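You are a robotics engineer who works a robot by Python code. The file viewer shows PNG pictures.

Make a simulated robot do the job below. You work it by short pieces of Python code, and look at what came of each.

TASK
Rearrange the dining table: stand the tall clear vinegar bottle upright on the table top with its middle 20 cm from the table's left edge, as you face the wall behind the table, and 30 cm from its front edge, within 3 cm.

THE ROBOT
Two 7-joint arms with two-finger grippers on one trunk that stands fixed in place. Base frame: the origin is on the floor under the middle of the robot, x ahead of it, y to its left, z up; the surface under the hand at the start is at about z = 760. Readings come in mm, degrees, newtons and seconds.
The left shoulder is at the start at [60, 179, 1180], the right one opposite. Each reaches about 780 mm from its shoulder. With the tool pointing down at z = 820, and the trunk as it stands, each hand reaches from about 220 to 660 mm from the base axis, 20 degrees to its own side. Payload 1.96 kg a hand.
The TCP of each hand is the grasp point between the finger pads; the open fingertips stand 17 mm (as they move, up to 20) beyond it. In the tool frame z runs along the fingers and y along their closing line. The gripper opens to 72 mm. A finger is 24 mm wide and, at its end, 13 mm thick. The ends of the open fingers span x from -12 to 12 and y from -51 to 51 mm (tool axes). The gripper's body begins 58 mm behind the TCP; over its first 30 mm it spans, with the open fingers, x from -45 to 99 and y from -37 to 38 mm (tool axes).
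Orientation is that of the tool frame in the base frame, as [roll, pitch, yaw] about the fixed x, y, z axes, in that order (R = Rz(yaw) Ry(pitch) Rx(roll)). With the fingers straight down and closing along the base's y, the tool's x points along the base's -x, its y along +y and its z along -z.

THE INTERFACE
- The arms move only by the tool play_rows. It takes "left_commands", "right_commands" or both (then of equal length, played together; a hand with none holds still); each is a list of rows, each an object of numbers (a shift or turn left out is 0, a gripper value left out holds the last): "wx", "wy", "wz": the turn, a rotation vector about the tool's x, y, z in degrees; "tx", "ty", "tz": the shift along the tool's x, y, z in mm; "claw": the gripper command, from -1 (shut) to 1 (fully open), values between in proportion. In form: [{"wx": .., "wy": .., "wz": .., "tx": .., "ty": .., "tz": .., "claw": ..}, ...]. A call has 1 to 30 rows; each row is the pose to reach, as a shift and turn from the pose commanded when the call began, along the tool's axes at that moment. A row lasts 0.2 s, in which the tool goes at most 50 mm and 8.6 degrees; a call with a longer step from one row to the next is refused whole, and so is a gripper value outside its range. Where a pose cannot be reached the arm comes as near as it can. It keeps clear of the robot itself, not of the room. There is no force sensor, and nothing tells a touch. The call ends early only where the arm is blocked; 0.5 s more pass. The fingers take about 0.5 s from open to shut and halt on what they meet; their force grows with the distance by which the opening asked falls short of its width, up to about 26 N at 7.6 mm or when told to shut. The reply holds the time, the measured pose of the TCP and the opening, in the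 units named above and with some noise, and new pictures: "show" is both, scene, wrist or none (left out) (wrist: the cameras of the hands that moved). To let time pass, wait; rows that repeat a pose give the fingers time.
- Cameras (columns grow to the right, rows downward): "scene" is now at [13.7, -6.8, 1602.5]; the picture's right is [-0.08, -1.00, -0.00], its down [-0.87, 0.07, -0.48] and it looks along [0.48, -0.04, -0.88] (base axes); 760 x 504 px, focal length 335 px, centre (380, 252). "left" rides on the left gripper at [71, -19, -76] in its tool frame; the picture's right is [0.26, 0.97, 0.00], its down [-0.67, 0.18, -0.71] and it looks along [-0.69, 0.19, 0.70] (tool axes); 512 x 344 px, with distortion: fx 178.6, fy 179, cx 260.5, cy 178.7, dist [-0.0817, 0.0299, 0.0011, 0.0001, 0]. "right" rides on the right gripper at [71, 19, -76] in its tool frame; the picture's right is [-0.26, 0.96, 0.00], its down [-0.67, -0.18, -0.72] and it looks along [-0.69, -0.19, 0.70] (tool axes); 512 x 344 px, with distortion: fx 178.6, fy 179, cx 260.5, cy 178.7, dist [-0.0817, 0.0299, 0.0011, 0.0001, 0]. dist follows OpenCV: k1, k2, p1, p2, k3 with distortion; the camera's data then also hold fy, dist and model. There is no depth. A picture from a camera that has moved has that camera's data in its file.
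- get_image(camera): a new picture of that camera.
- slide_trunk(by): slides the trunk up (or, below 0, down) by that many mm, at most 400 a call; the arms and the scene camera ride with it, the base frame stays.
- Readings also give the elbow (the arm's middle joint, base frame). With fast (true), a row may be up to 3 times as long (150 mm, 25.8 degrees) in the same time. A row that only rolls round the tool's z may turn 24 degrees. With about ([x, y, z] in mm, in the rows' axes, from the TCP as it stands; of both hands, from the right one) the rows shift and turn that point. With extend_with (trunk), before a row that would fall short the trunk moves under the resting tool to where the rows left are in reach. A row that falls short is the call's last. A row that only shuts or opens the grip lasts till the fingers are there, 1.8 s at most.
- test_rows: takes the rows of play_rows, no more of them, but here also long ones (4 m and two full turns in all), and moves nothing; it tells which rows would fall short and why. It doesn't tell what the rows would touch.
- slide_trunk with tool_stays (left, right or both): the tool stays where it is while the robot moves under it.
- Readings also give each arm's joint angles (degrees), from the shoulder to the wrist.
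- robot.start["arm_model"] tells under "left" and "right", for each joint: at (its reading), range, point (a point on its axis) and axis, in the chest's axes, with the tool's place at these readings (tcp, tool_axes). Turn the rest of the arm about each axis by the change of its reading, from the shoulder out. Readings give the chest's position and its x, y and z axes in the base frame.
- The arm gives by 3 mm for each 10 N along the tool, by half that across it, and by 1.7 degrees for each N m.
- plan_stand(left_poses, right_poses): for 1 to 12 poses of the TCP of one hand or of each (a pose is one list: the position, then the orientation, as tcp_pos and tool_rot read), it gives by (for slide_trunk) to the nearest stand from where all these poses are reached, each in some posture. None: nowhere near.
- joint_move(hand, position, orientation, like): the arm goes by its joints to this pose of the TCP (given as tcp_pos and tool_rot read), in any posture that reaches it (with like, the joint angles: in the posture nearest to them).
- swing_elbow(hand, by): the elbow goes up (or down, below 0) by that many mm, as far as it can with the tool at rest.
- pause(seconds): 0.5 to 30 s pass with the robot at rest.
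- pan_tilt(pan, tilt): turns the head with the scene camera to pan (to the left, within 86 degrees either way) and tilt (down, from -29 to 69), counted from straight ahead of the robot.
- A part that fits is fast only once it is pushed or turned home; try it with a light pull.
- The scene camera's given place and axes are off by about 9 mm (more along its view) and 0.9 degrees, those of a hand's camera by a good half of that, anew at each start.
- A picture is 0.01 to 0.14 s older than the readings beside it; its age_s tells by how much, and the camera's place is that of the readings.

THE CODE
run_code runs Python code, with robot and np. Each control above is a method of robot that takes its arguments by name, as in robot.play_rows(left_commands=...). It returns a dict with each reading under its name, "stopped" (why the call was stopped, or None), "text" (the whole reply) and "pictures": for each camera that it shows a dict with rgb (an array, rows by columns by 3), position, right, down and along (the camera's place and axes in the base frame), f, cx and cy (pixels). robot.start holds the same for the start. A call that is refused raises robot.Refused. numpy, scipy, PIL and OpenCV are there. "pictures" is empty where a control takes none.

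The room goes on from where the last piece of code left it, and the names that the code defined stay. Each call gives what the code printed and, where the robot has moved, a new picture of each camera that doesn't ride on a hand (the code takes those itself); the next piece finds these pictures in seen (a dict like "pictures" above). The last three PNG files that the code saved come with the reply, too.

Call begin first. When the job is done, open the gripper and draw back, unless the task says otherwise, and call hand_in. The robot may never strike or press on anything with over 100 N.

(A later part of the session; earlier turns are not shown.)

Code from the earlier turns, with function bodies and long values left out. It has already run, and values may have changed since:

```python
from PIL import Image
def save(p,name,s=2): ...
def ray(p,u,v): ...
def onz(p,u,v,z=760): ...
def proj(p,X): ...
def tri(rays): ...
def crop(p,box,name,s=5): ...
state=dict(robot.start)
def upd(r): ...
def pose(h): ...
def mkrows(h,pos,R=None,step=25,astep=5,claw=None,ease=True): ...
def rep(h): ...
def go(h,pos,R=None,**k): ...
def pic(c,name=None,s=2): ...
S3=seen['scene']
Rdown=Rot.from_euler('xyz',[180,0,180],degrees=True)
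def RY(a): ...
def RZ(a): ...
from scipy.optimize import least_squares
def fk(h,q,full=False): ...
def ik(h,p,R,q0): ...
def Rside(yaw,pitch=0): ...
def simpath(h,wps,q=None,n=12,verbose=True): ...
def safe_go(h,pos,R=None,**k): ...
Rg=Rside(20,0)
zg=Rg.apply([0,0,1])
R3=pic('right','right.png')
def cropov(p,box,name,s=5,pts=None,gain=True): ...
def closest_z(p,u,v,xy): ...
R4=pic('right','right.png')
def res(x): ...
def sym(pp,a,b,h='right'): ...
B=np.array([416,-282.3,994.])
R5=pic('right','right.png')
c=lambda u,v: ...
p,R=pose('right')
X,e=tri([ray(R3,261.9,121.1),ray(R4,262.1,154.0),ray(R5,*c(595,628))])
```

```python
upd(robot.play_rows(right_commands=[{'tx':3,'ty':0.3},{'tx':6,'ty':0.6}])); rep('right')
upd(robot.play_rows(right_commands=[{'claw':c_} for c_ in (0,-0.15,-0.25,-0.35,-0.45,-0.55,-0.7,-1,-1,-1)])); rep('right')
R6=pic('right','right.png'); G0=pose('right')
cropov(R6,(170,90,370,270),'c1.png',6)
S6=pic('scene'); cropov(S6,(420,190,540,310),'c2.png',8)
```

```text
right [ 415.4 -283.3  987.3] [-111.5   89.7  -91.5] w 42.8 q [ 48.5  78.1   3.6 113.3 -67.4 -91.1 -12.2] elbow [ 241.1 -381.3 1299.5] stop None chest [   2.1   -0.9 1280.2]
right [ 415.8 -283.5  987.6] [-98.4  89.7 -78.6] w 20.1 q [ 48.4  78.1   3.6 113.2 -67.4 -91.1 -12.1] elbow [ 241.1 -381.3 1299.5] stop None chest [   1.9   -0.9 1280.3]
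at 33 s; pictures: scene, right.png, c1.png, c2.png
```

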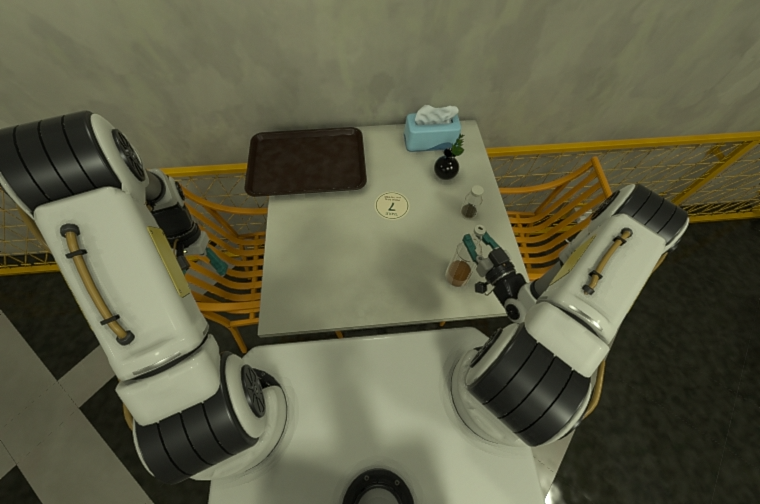

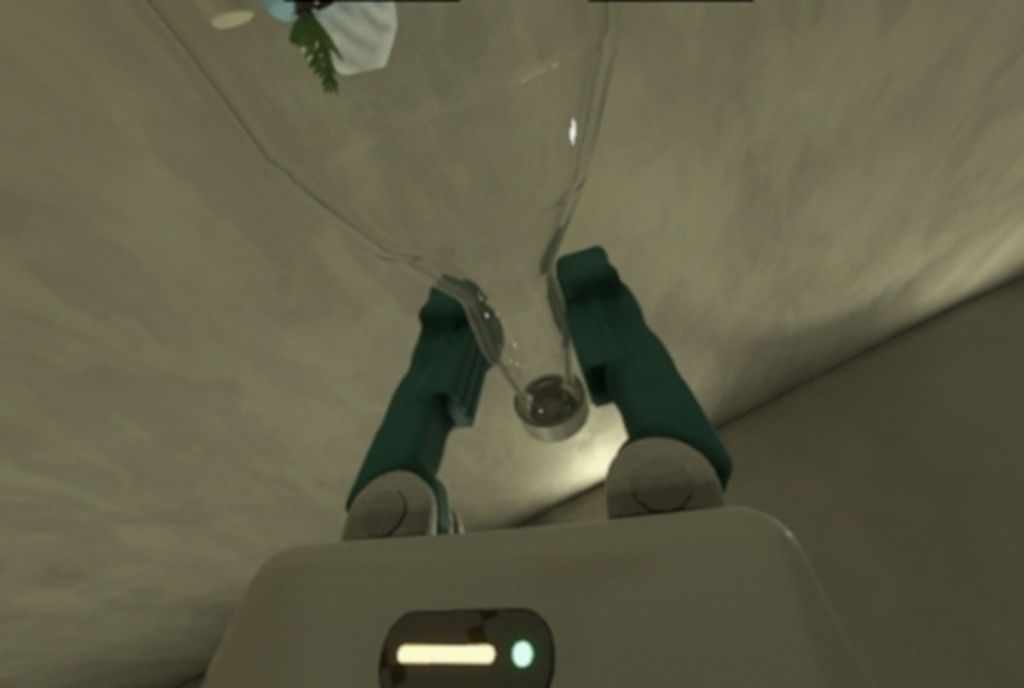

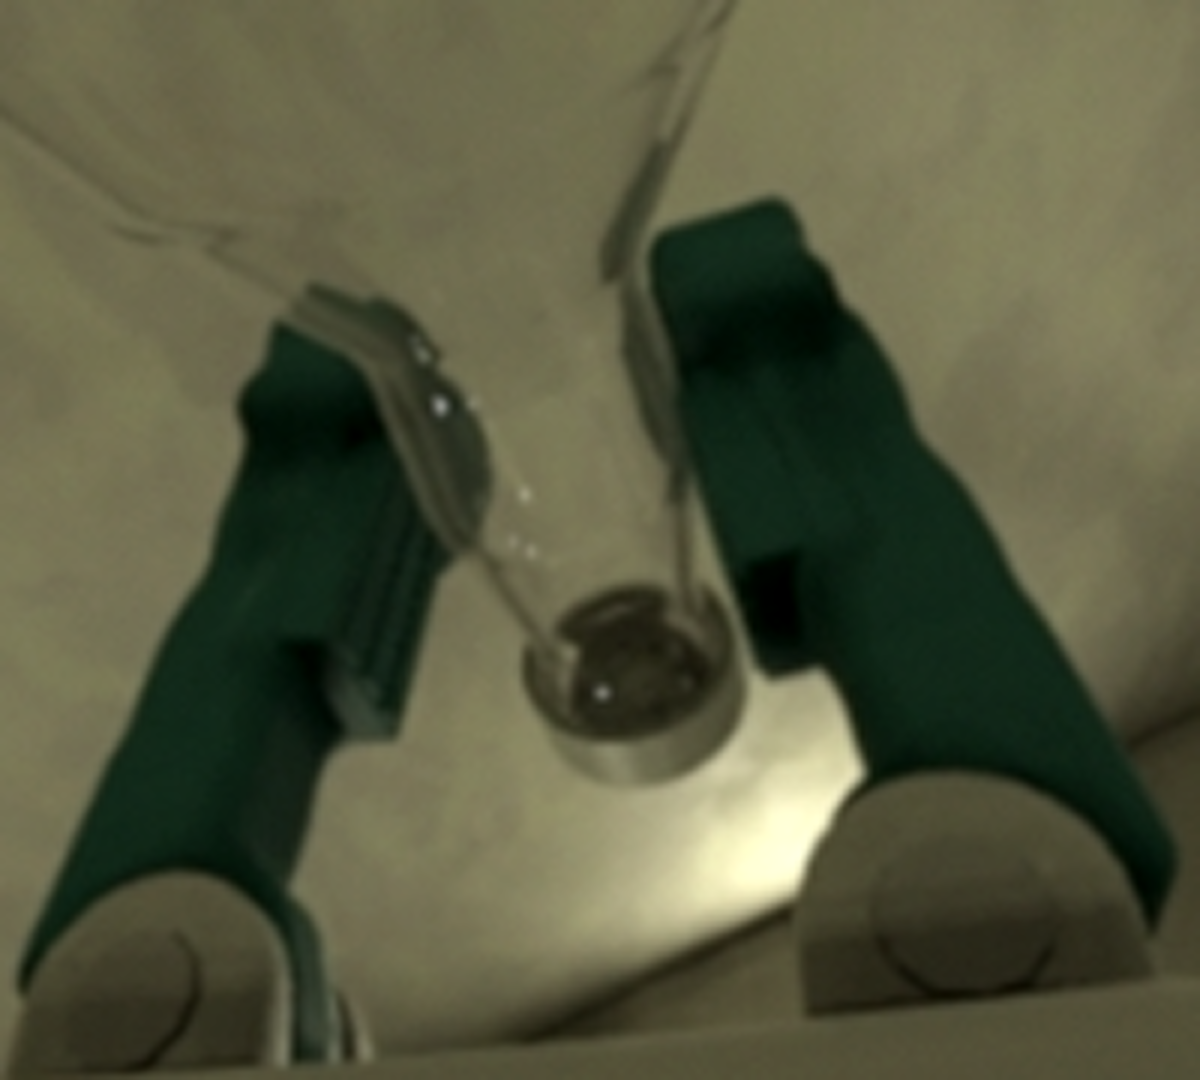

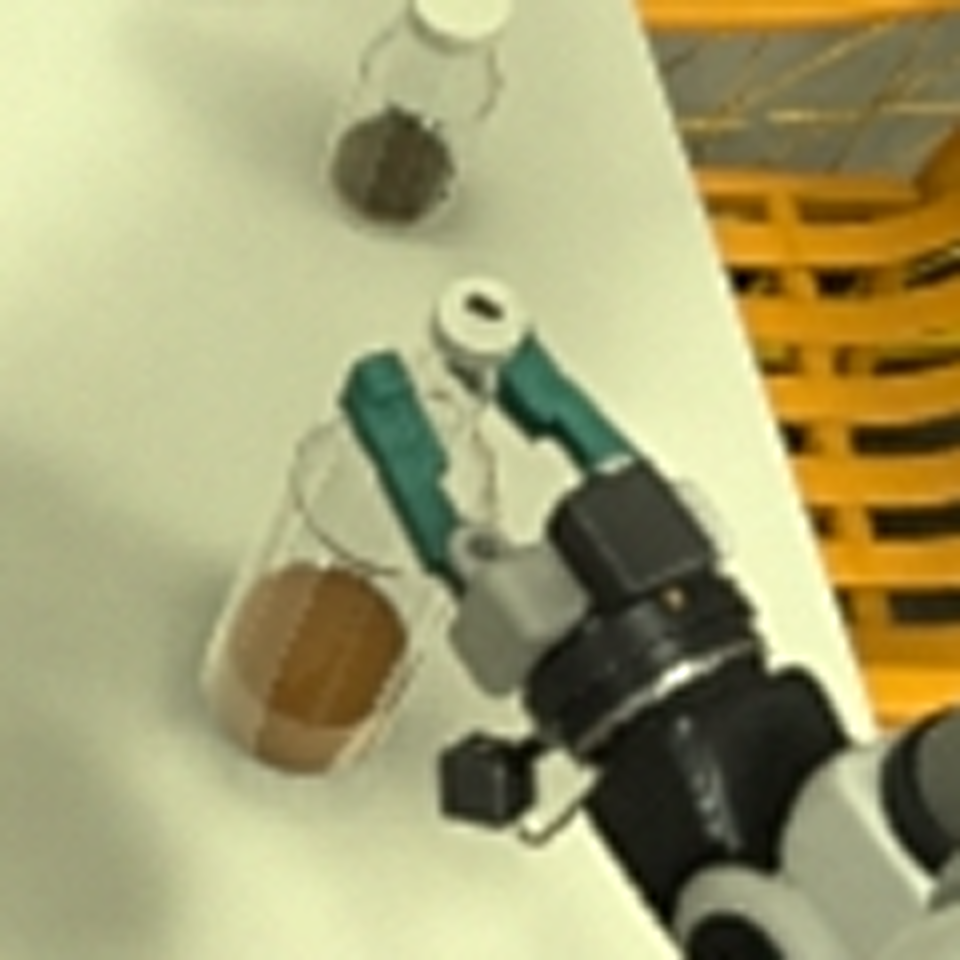

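```python
safe_go('right',G0[0]+[0,0,35],Rg,step=8)
upd(robot.pause(seconds=0.7))
R7=pic('right'); rep('right')
cropov(R7,(170,90,370,270),'c1.png',6)
S7=pic('scene'); cropov(S7,(420,190,540,310),'c2.png',8)
```

```text
right [ 414.3 -283.7 1023.8] [ 82.2  89.6 101.9] w 20.1 q [ 48.8  70.5   3.8 120.  -67.2 -90.9 -10.8] elbow [ 237.  -378.  1341.1] stop None chest [   1.3   -0.9 1280.3]
right [ 414.3 -283.8 1023.7] [61.  89.8 80.9] w 20.1 q [ 48.8  70.6   3.8 119.9 -67.2 -90.9 -10.8] elbow [ 237.1 -377.6 1337.5] stop None chest [   1.2   -0.9 1280.3]
at 36 s; pictures: scene, c1.png, c2.png
```

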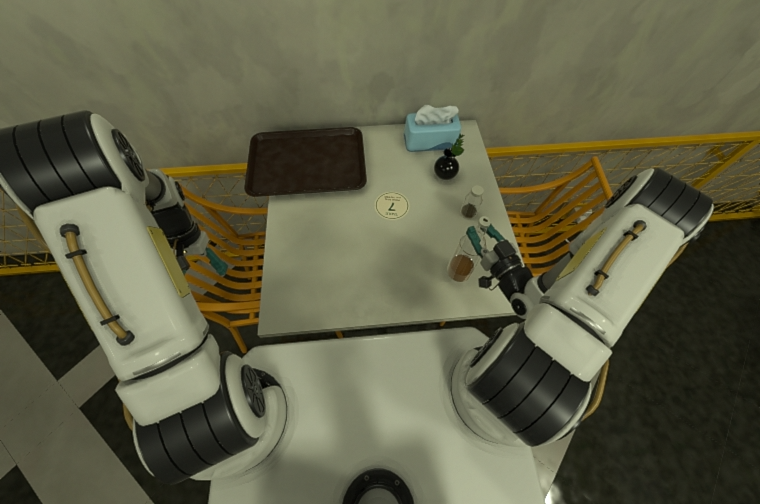

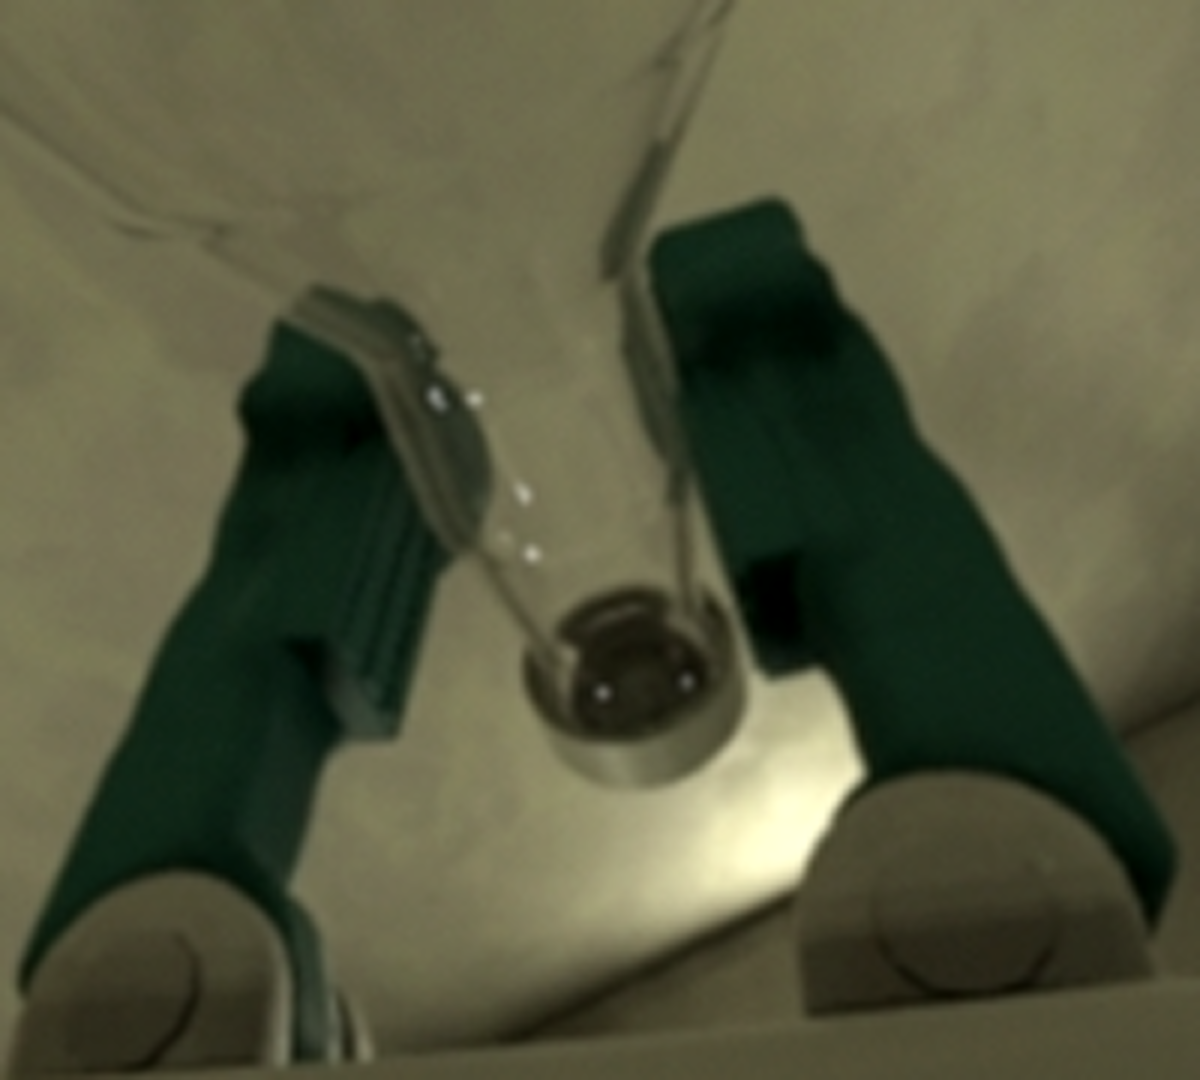

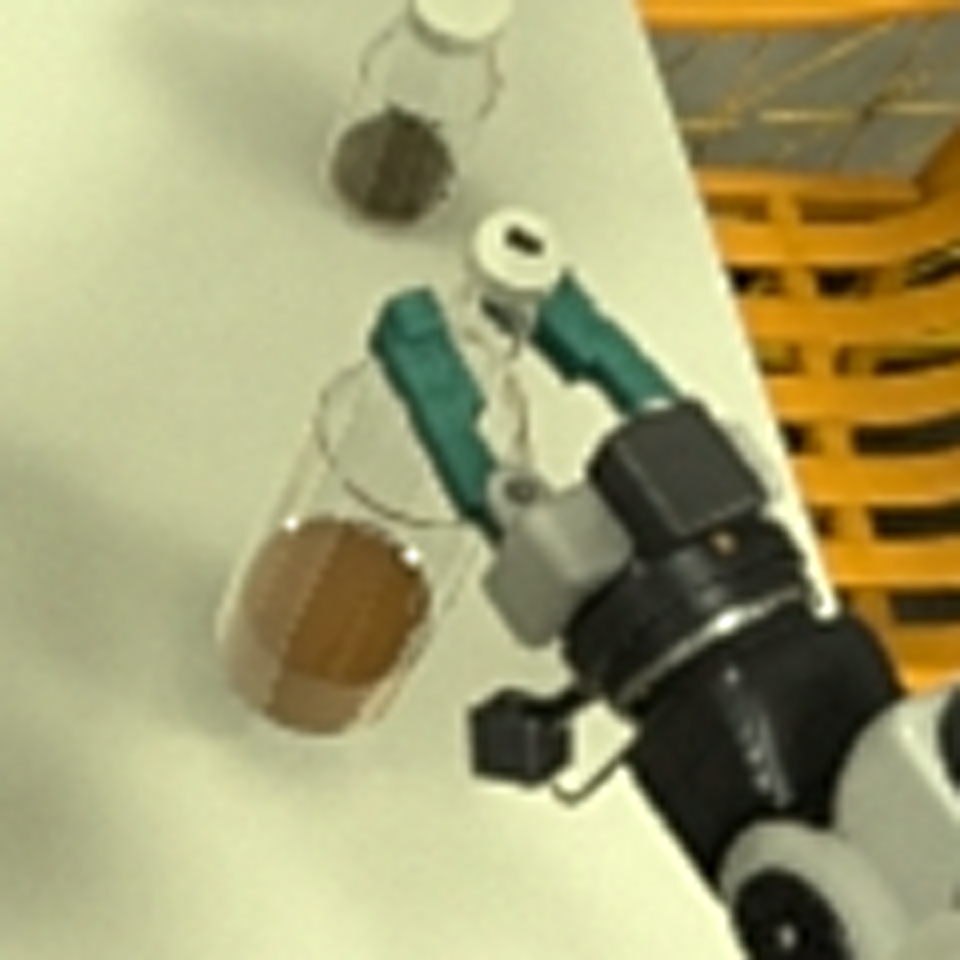

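```python
safe_go('left',[440,345,990],RZ(-70)*Rdown,astep=7)
T=np.array([593.5,97,G0[0][2]])
safe_go('right',T+[0,0,36],Rg,step=22)
upd(robot.pause(seconds=0.8))
R8=pic('right'); rep('right')
cropov(R8,(170,90,370,270),'c1.png',4)
L4=pic('left','left.png')
S8=pic('scene'); cropov(S8,(230,150,430,350),'c2.png',5)
```

```text
left [437.3 344.1 989.6] [-179.6   -0.3  110.1] w 72.0 q [ 34.5  49.4  12.8 101.4 -19.3  31.6 -79.2] elbow [ 248.9  299.5 1429. ] stop None chest [   1.2   -0.9 1280.3]
right [ 590.9  100.4 1024.1] [146.9  89.9 167.2] w 20.1 q [  3.8  90.6  43.4  83.4 -19.2 -68.  -38.6] elbow [ 330.7 -175.1 1251.6] stop None chest [   3.6    1.6 1276.8]
right [ 590.9  100.4 1024.1] [116.4  89.9 136.6] w 20.1 q [  3.8  90.7  43.4  83.3 -19.3 -68.  -38.6] elbow [ 330.7 -175.1 1251.6] stop None chest [   3.5    1.5 1276.8]
at 47 s; pictures: scene, c1.png, left.png, c2.png
```

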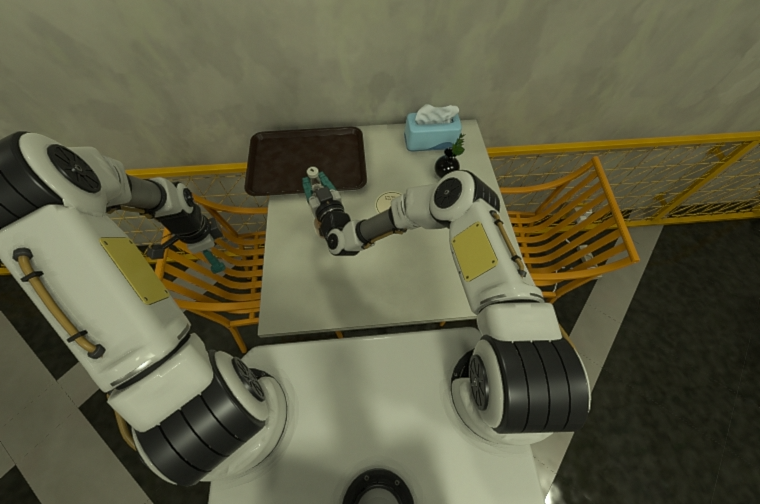

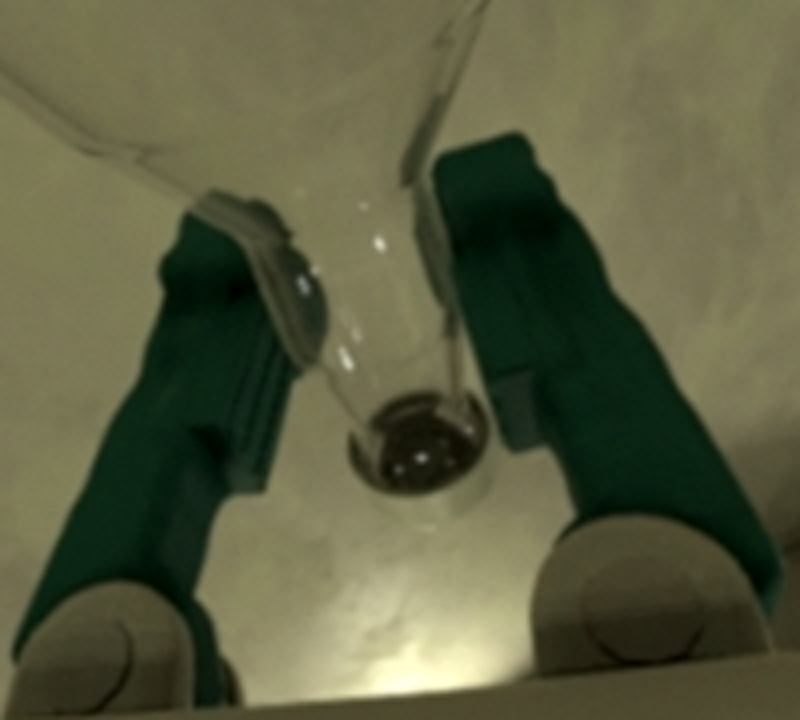

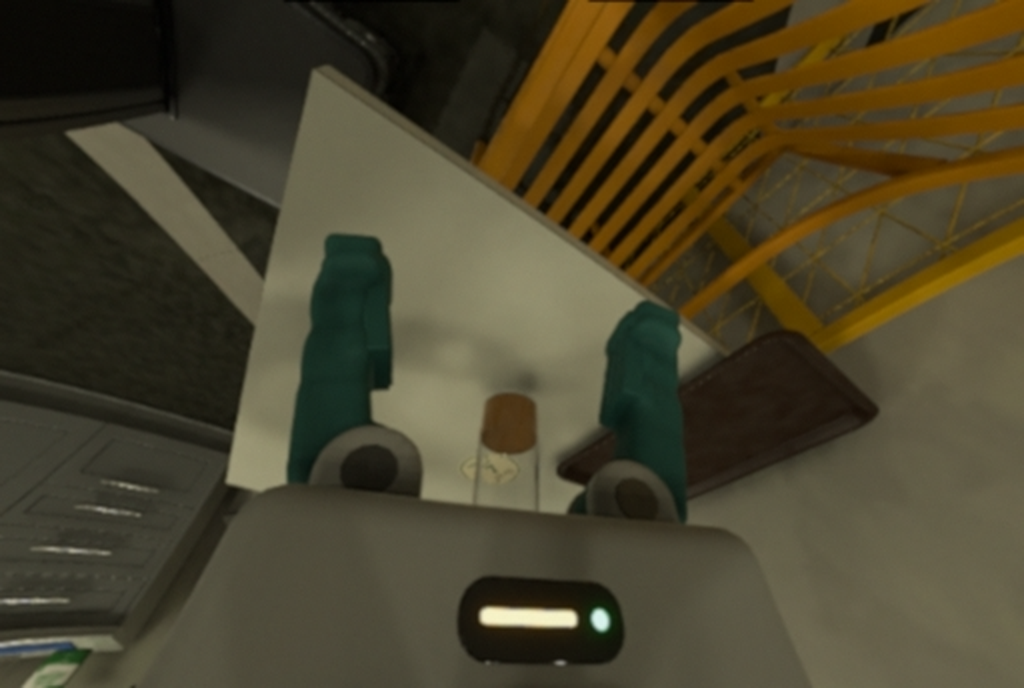

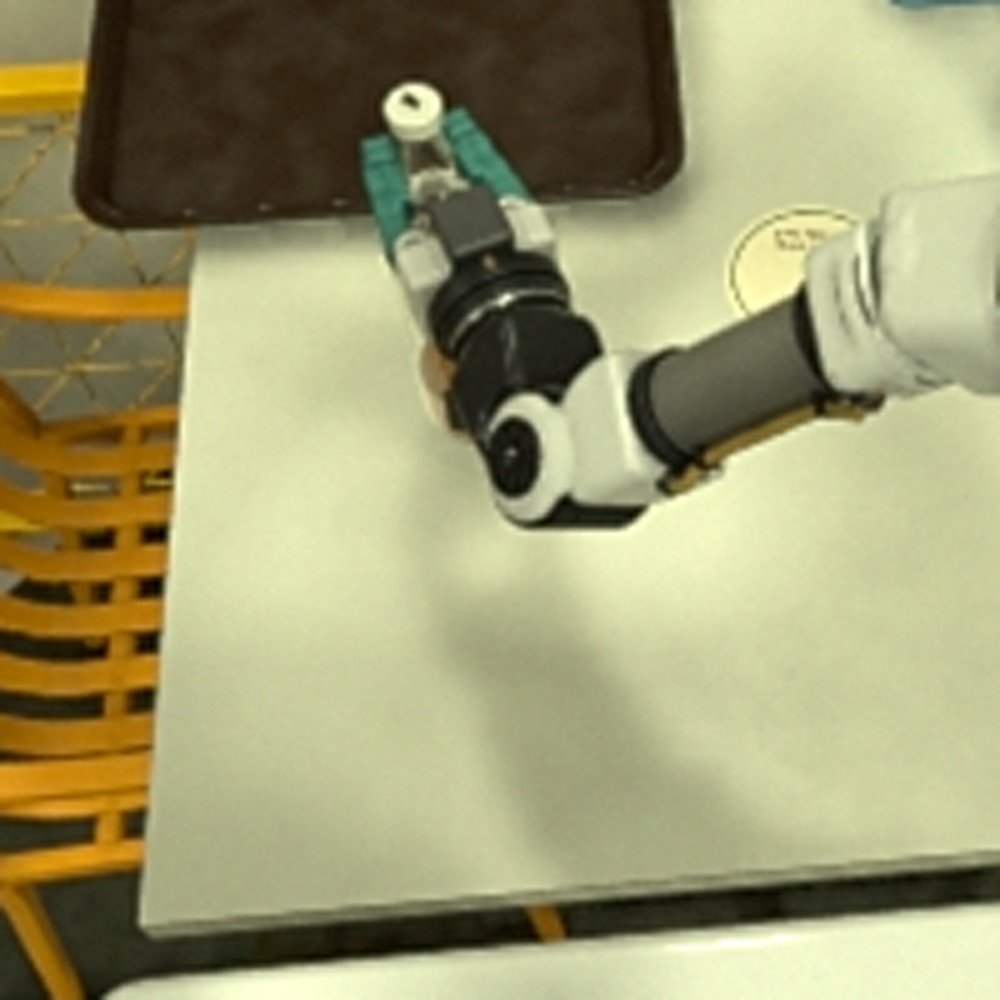

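```python
print([onz(L4,u/2,v/2,758) for u,v in [(313,70),(226,483),(720,355),(550,226),(270,250)]])
def ring(c,rad,n=40): return np.array([[c[0]+rad*np.cos(a),c[1]+rad*np.sin(a),c[2]] for a in np.linspace(0,2*np.pi,n)])
safe_go('right',T+[0,0,7],Rg,step=8)
L5=pic('left'); p,R=pose('right')
cropov(L5,(215,165,295,260),'c1.png',10,pts=ring([p[0],p[1],758+p[2]-G0[0][2]],31))
```

```text
[array([292.2, 296.7, 758. ]), array([ 291.3, -509.2,  758. ]), array([772.4, 295.9, 758. ]), array([499.2, 300.9, 758. ]), array([290.7, 127.6, 758. ])]
right [596.   93.5 995.6] [ 98.7  89.9 118.9] w 20.1 q [  2.1  95.   41.4  77.4 -21.6 -67.4 -35.6] elbow [ 328.3 -164.2 1229.6] stop None chest [   3.5    1.5 1276.8]
at 49 s; pictures: scene, c1.png
```

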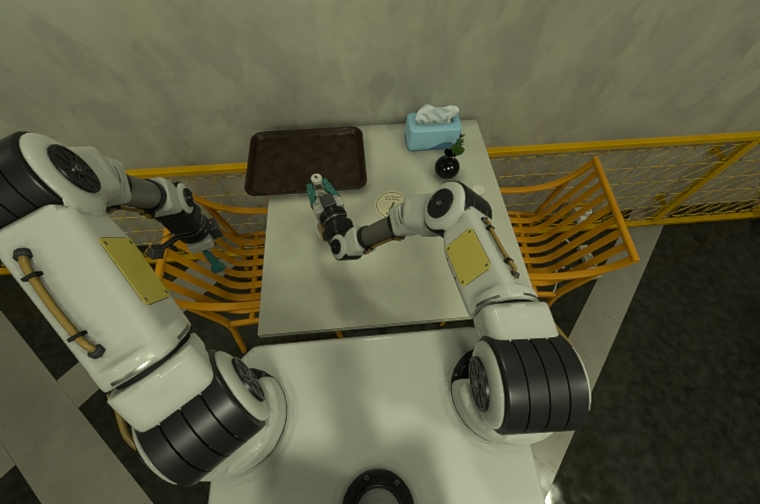

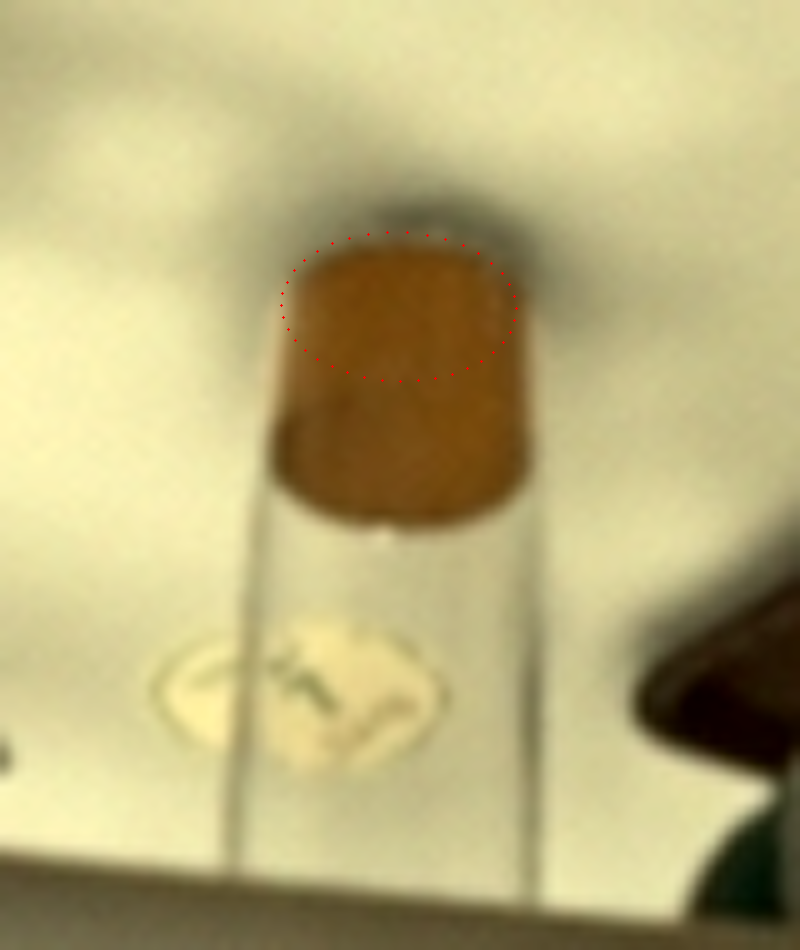

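```python
def nudge(h,d,n=3,claw=None):
    p,R=pose(h); t=R.inv().apply(d)
    rows=[dict(tx=float(t[0]*i/n),ty=float(t[1]*i/n),tz=float(t[2]*i/n)) for i in range(1,n+1)]
    r_=upd(robot.play_rows(**{h+'_commands':rows}))
    p,R=pose(h); print(p,'tool z',np.round(R.apply([0,0,1])*1000),'tool y',np.round(R.apply([0,1,0])*1000),state[h+'_gripper_width'],r_['stopped'])
nudge('right',[-3,3.5,-2])
Ls=[]
for i in range(4):
    nudge('right',[0,0,-2],2)
    Ls.append(pic('left'))
a=np.hstack([np.asarray(x['rgb'])[170:230,230:280] for x in Ls]); Image.fromarray(a).resize((a.shape[1]*7,a.shape[0]*7),Image.BICUBIC).save('c1.png')
R9=pic('right'); cropov(R9,(170,90,370,270),'c2.png',4)
```

```text
[592.7  98.5 992.4] tool z [938. 347.   0.] tool y [-347.  938.    2.] 20.1 None
[593.3  97.8 989.9] tool z [938. 347.   0.] tool y [-347.  938.    0.] 20.1 None
[592.6  97.7 989.6] tool z [938. 347.  -0.] tool y [-347.  938.   -2.] 20.1 None
[592.5  98.6 988.3] tool z [938. 347.   0.] tool y [-347.  938.    3.] 20.1 None
[593.3  97.1 988.6] tool z [939. 344.   5.] tool y [-344.  939.    7.] 20.1 None
at 53 s; pictures: scene, c1.png, c2.png
```

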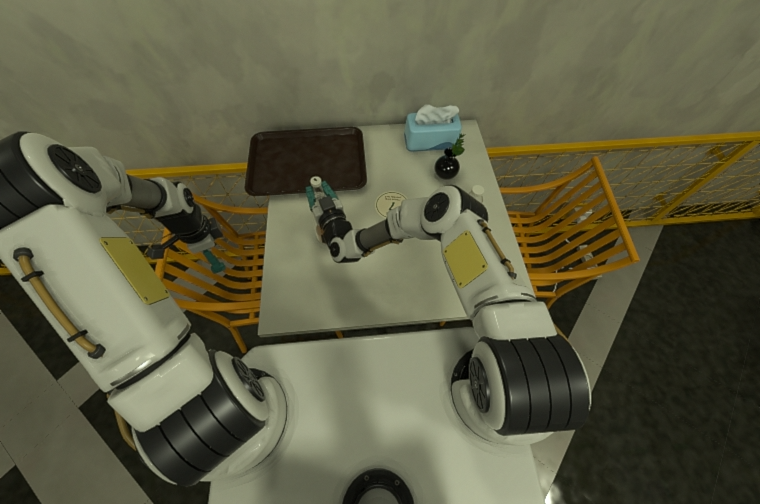

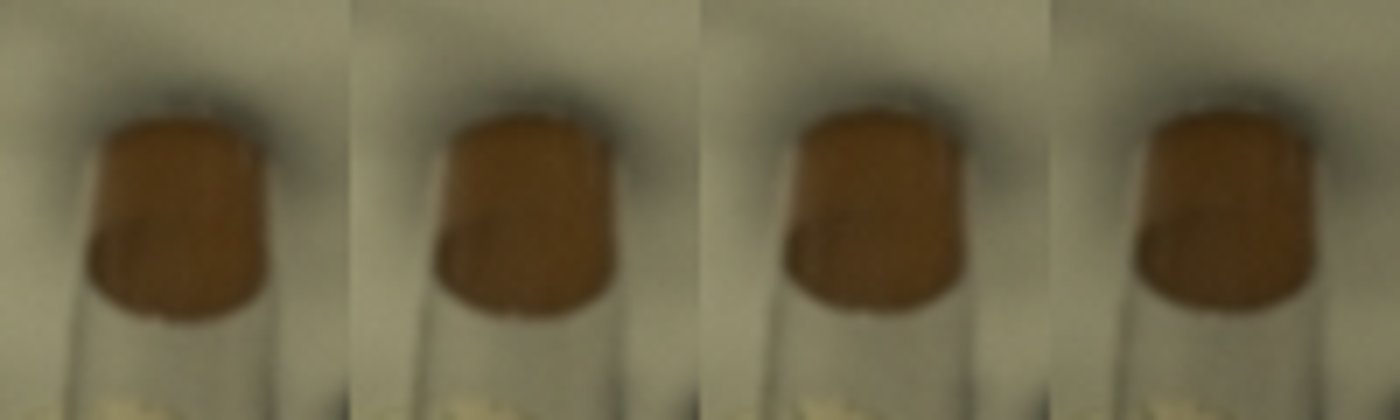

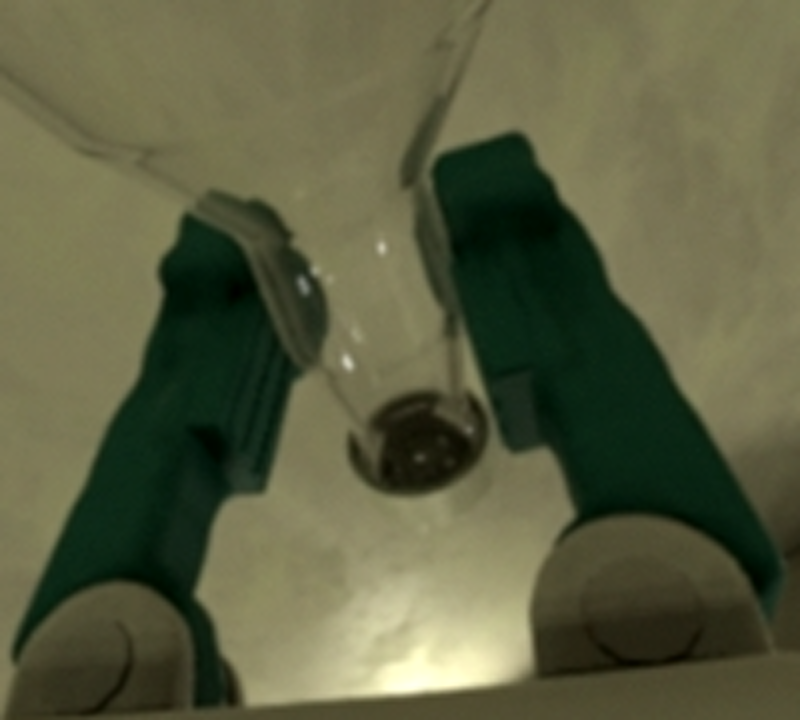

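```python
upd(robot.play_rows(right_commands=[{'claw':c_} for c_ in (-0.7,-0.55,-0.45,-0.35,-0.25,-0.1,0.1,0.4,0.7,1,1)])); rep('right')
upd(robot.pause(seconds=0.8))
R10=pic('right','right.png'); L6=pic('left'); cropov(L6,(215,165,295,260),'c1.png',8)
```

```text
right [592.5  98.8 985.3] [-154.    89.6 -133.8] w 71.5 q [  0.8  96.5  41.1  75.7 -21.3 -67.6 -35.7] elbow [ 326.3 -160.  1223.8] stop None chest [   4.4    1.5 1278.8]
at 56 s; pictures: scene, right.png, c1.png
```

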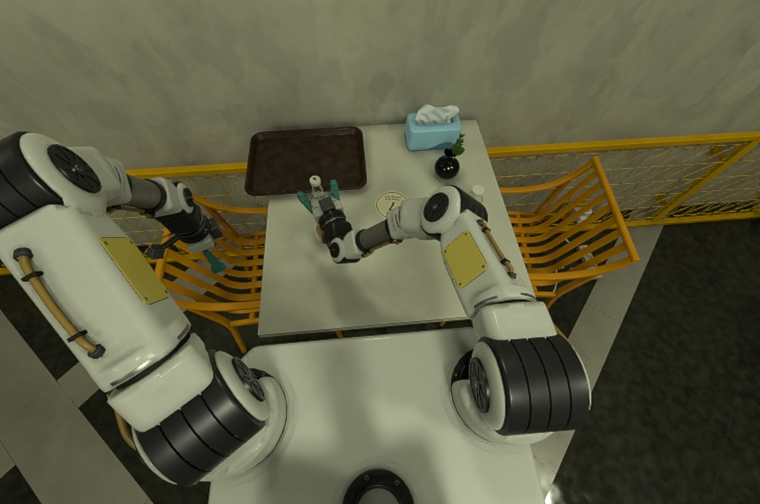

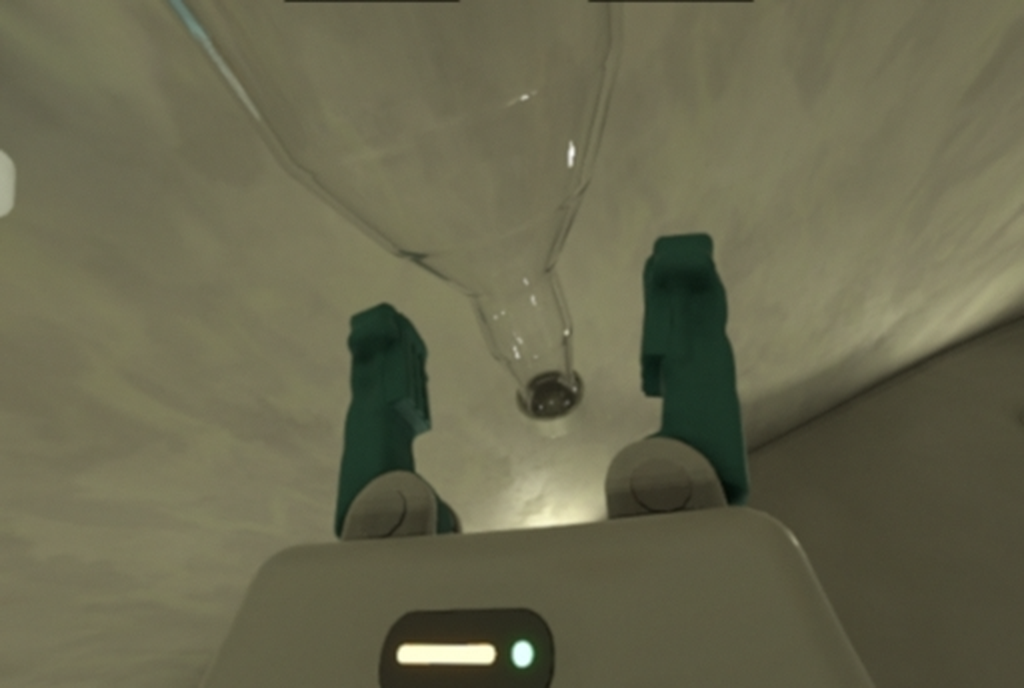

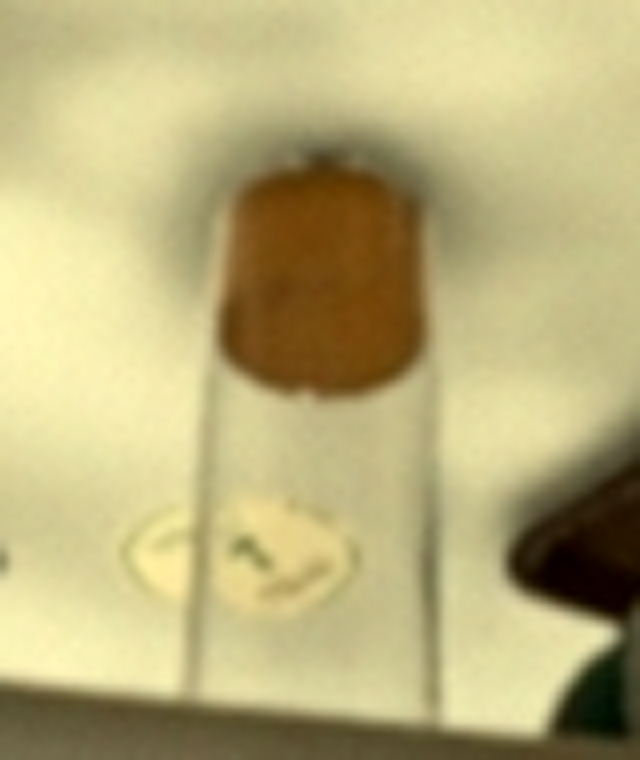

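```python
p,R=pose('right')
safe_go('right',p-100*zg,Rg,step=15)
R11=pic('right')
safe_go('right',[440,-250,1090],Rg,step=30)
S9=pic('scene','scene.png'); L7=pic('left','left.png')
cropov(S9,(240,150,420,345),'c1.png',6)
```

```text
right [496.9  66.1 982.1] [-83.1  90.  -63.5] w 71.5 q [  8.   95.   37.8  98.9 -24.6 -85.3 -40. ] elbow [ 327.8 -195.4 1231.8] stop None chest [   2.1    1.1 1281.3]
right [ 440.9 -252.4 1091.1] [-43.9  89.7 -23.7] w 71.5 q [ 45.9  55.7   9.7 130.6 -60.  -86.2  -9.3] elbow [ 233.  -347.3 1400.9] stop None chest [   2.6   -0.5 1278.7]
at 63 s; pictures: scene, scene.png, left.png, c1.png
```

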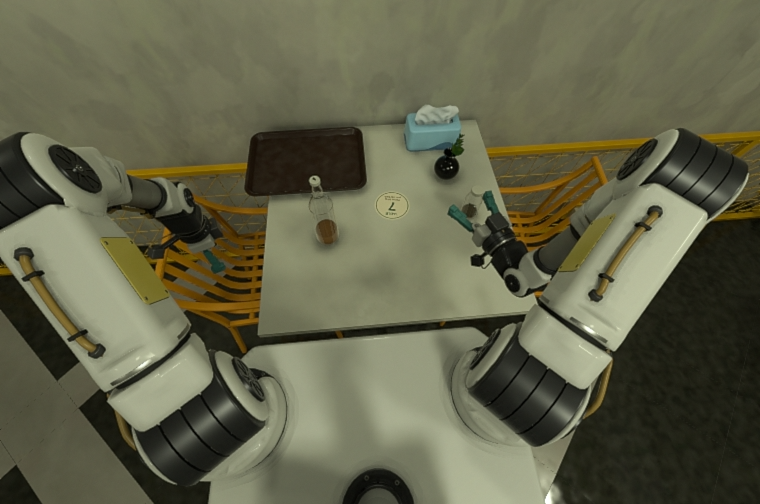

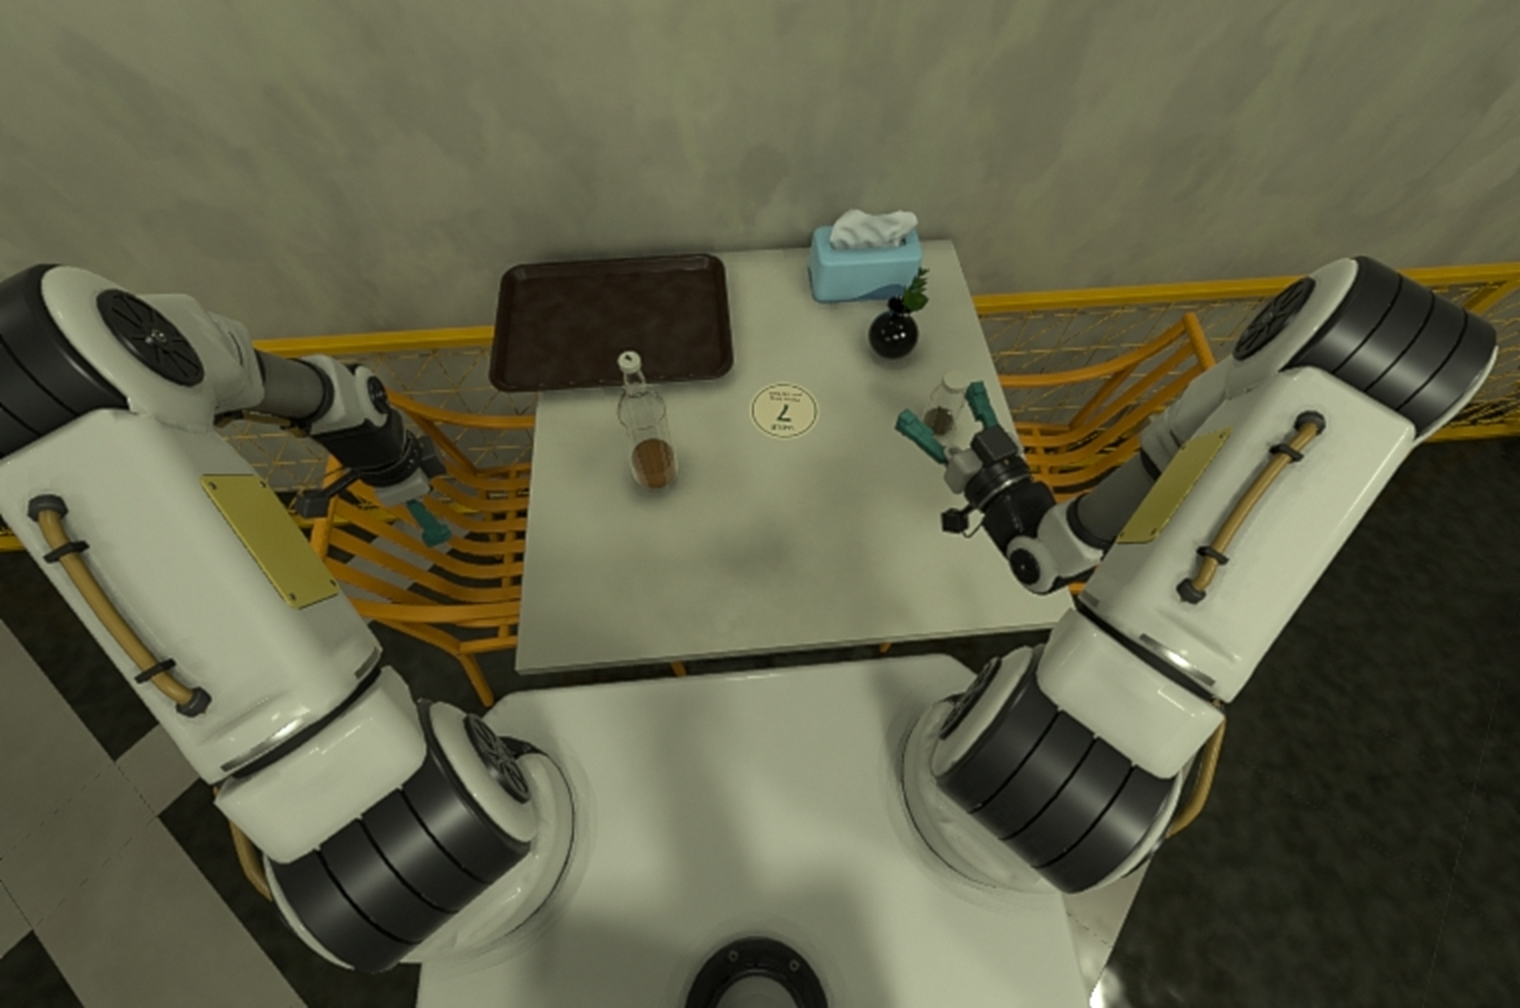

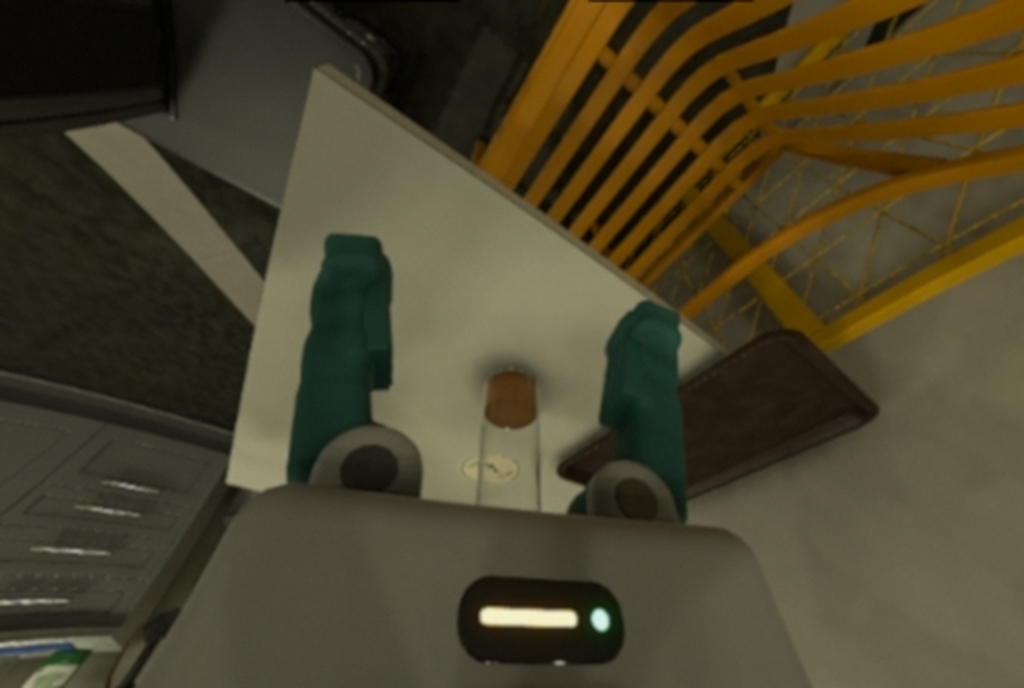

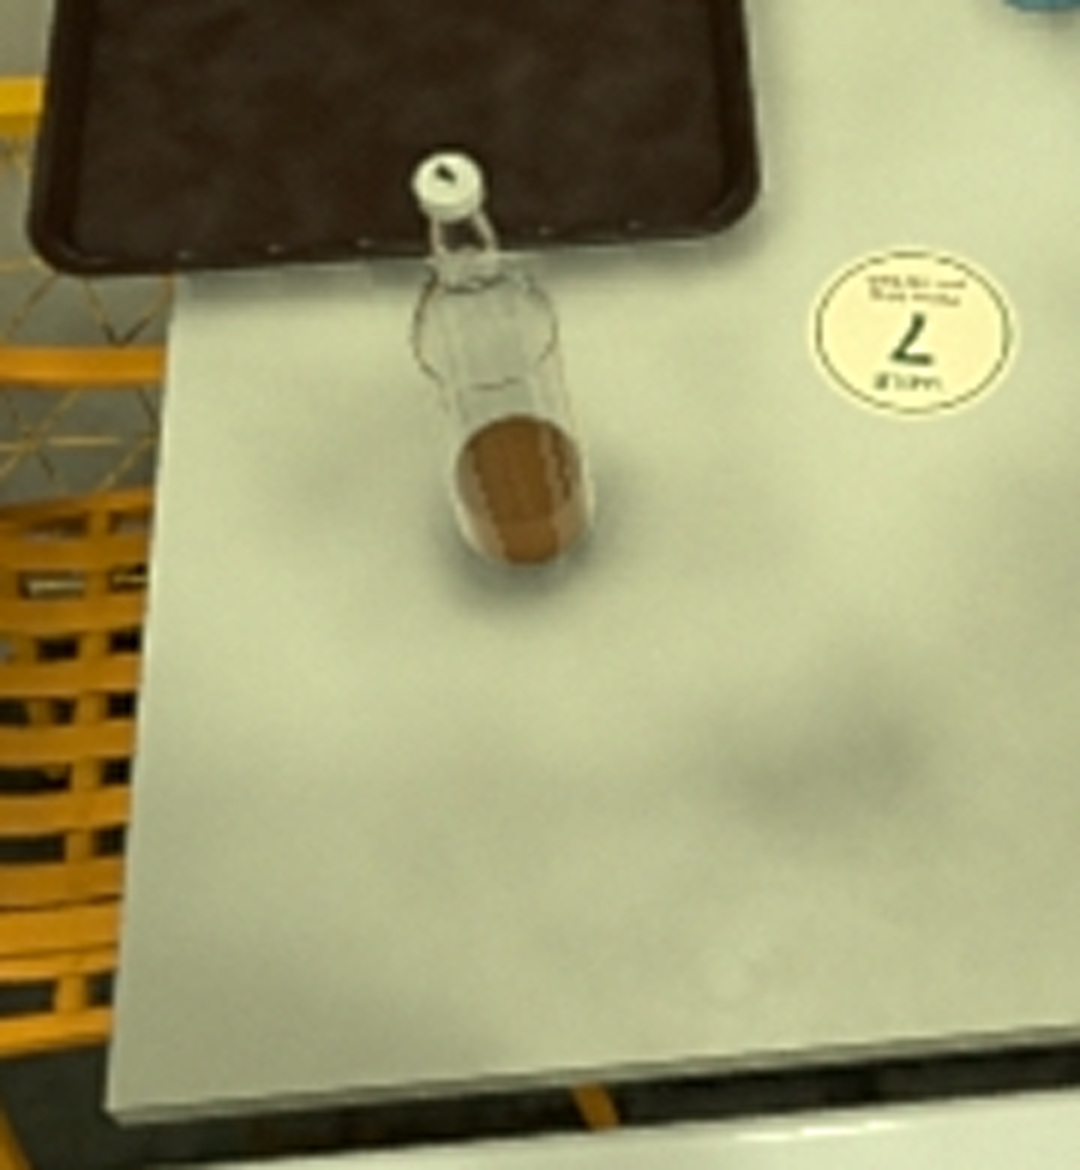

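```python
c=lambda u,v:(240+u/6,150+v/6)
def dist(b,a0,a1):
    d=(a1-a0)[:2];d/=np.linalg.norm(d); e=(b-a0)[:2]; return abs(d[0]*e[1]-d[1]*e[0])
b=onz(S9,*c(527,510),760); FL=onz(S9,*c(107,1108),758); Lb=onz(S9,*c(175,280),758); Fr=onz(S9,*c(1075,1024),758)
print('scene',b,'left',dist(b,FL,Lb),'front',dist(b,FL,Fr))
b=onz(L7,511/2,384/2,758); FL=onz(L7,313/2,70/2,758); Lb=onz(L7,720/2,355/2,758); Fr=onz(L7,226/2,483/2,758)
print('leftcam',b,'left',dist(b,FL,Lb),'front',dist(b,FL,Fr))
a=np.hstack([np.asarray(x['rgb'])[95:260,235:520] for x in (S3,S9)]); Image.fromarray(a).resize((a.shape[1]*3,a.shape[0]*3),Image.BICUBIC).save('c1.png')
```

```text
scene [604.3 116.4 760. ] left 203.1529075701103 front 312.1308751805456
leftcam [592.3 100.5 758. ] left 196.18650234224432 front 301.4927893001807
at 63 s; pictures: c1.png
```

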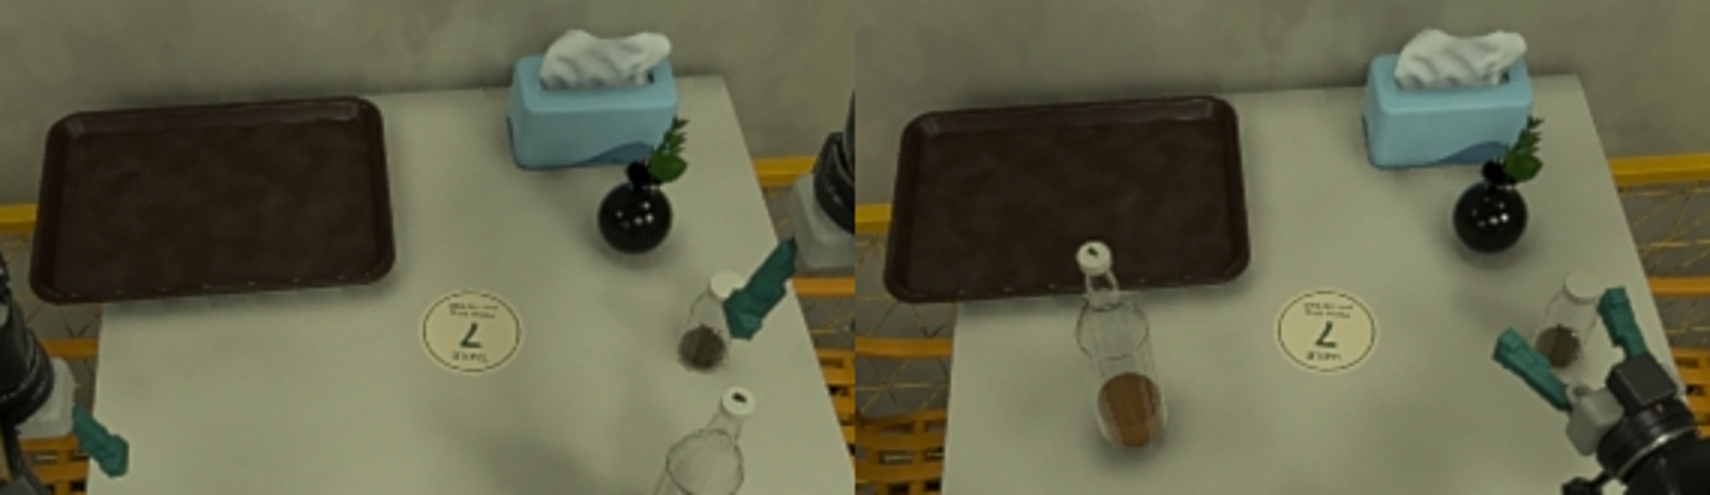

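Request:
hand_in()

```text
Handed in.
```

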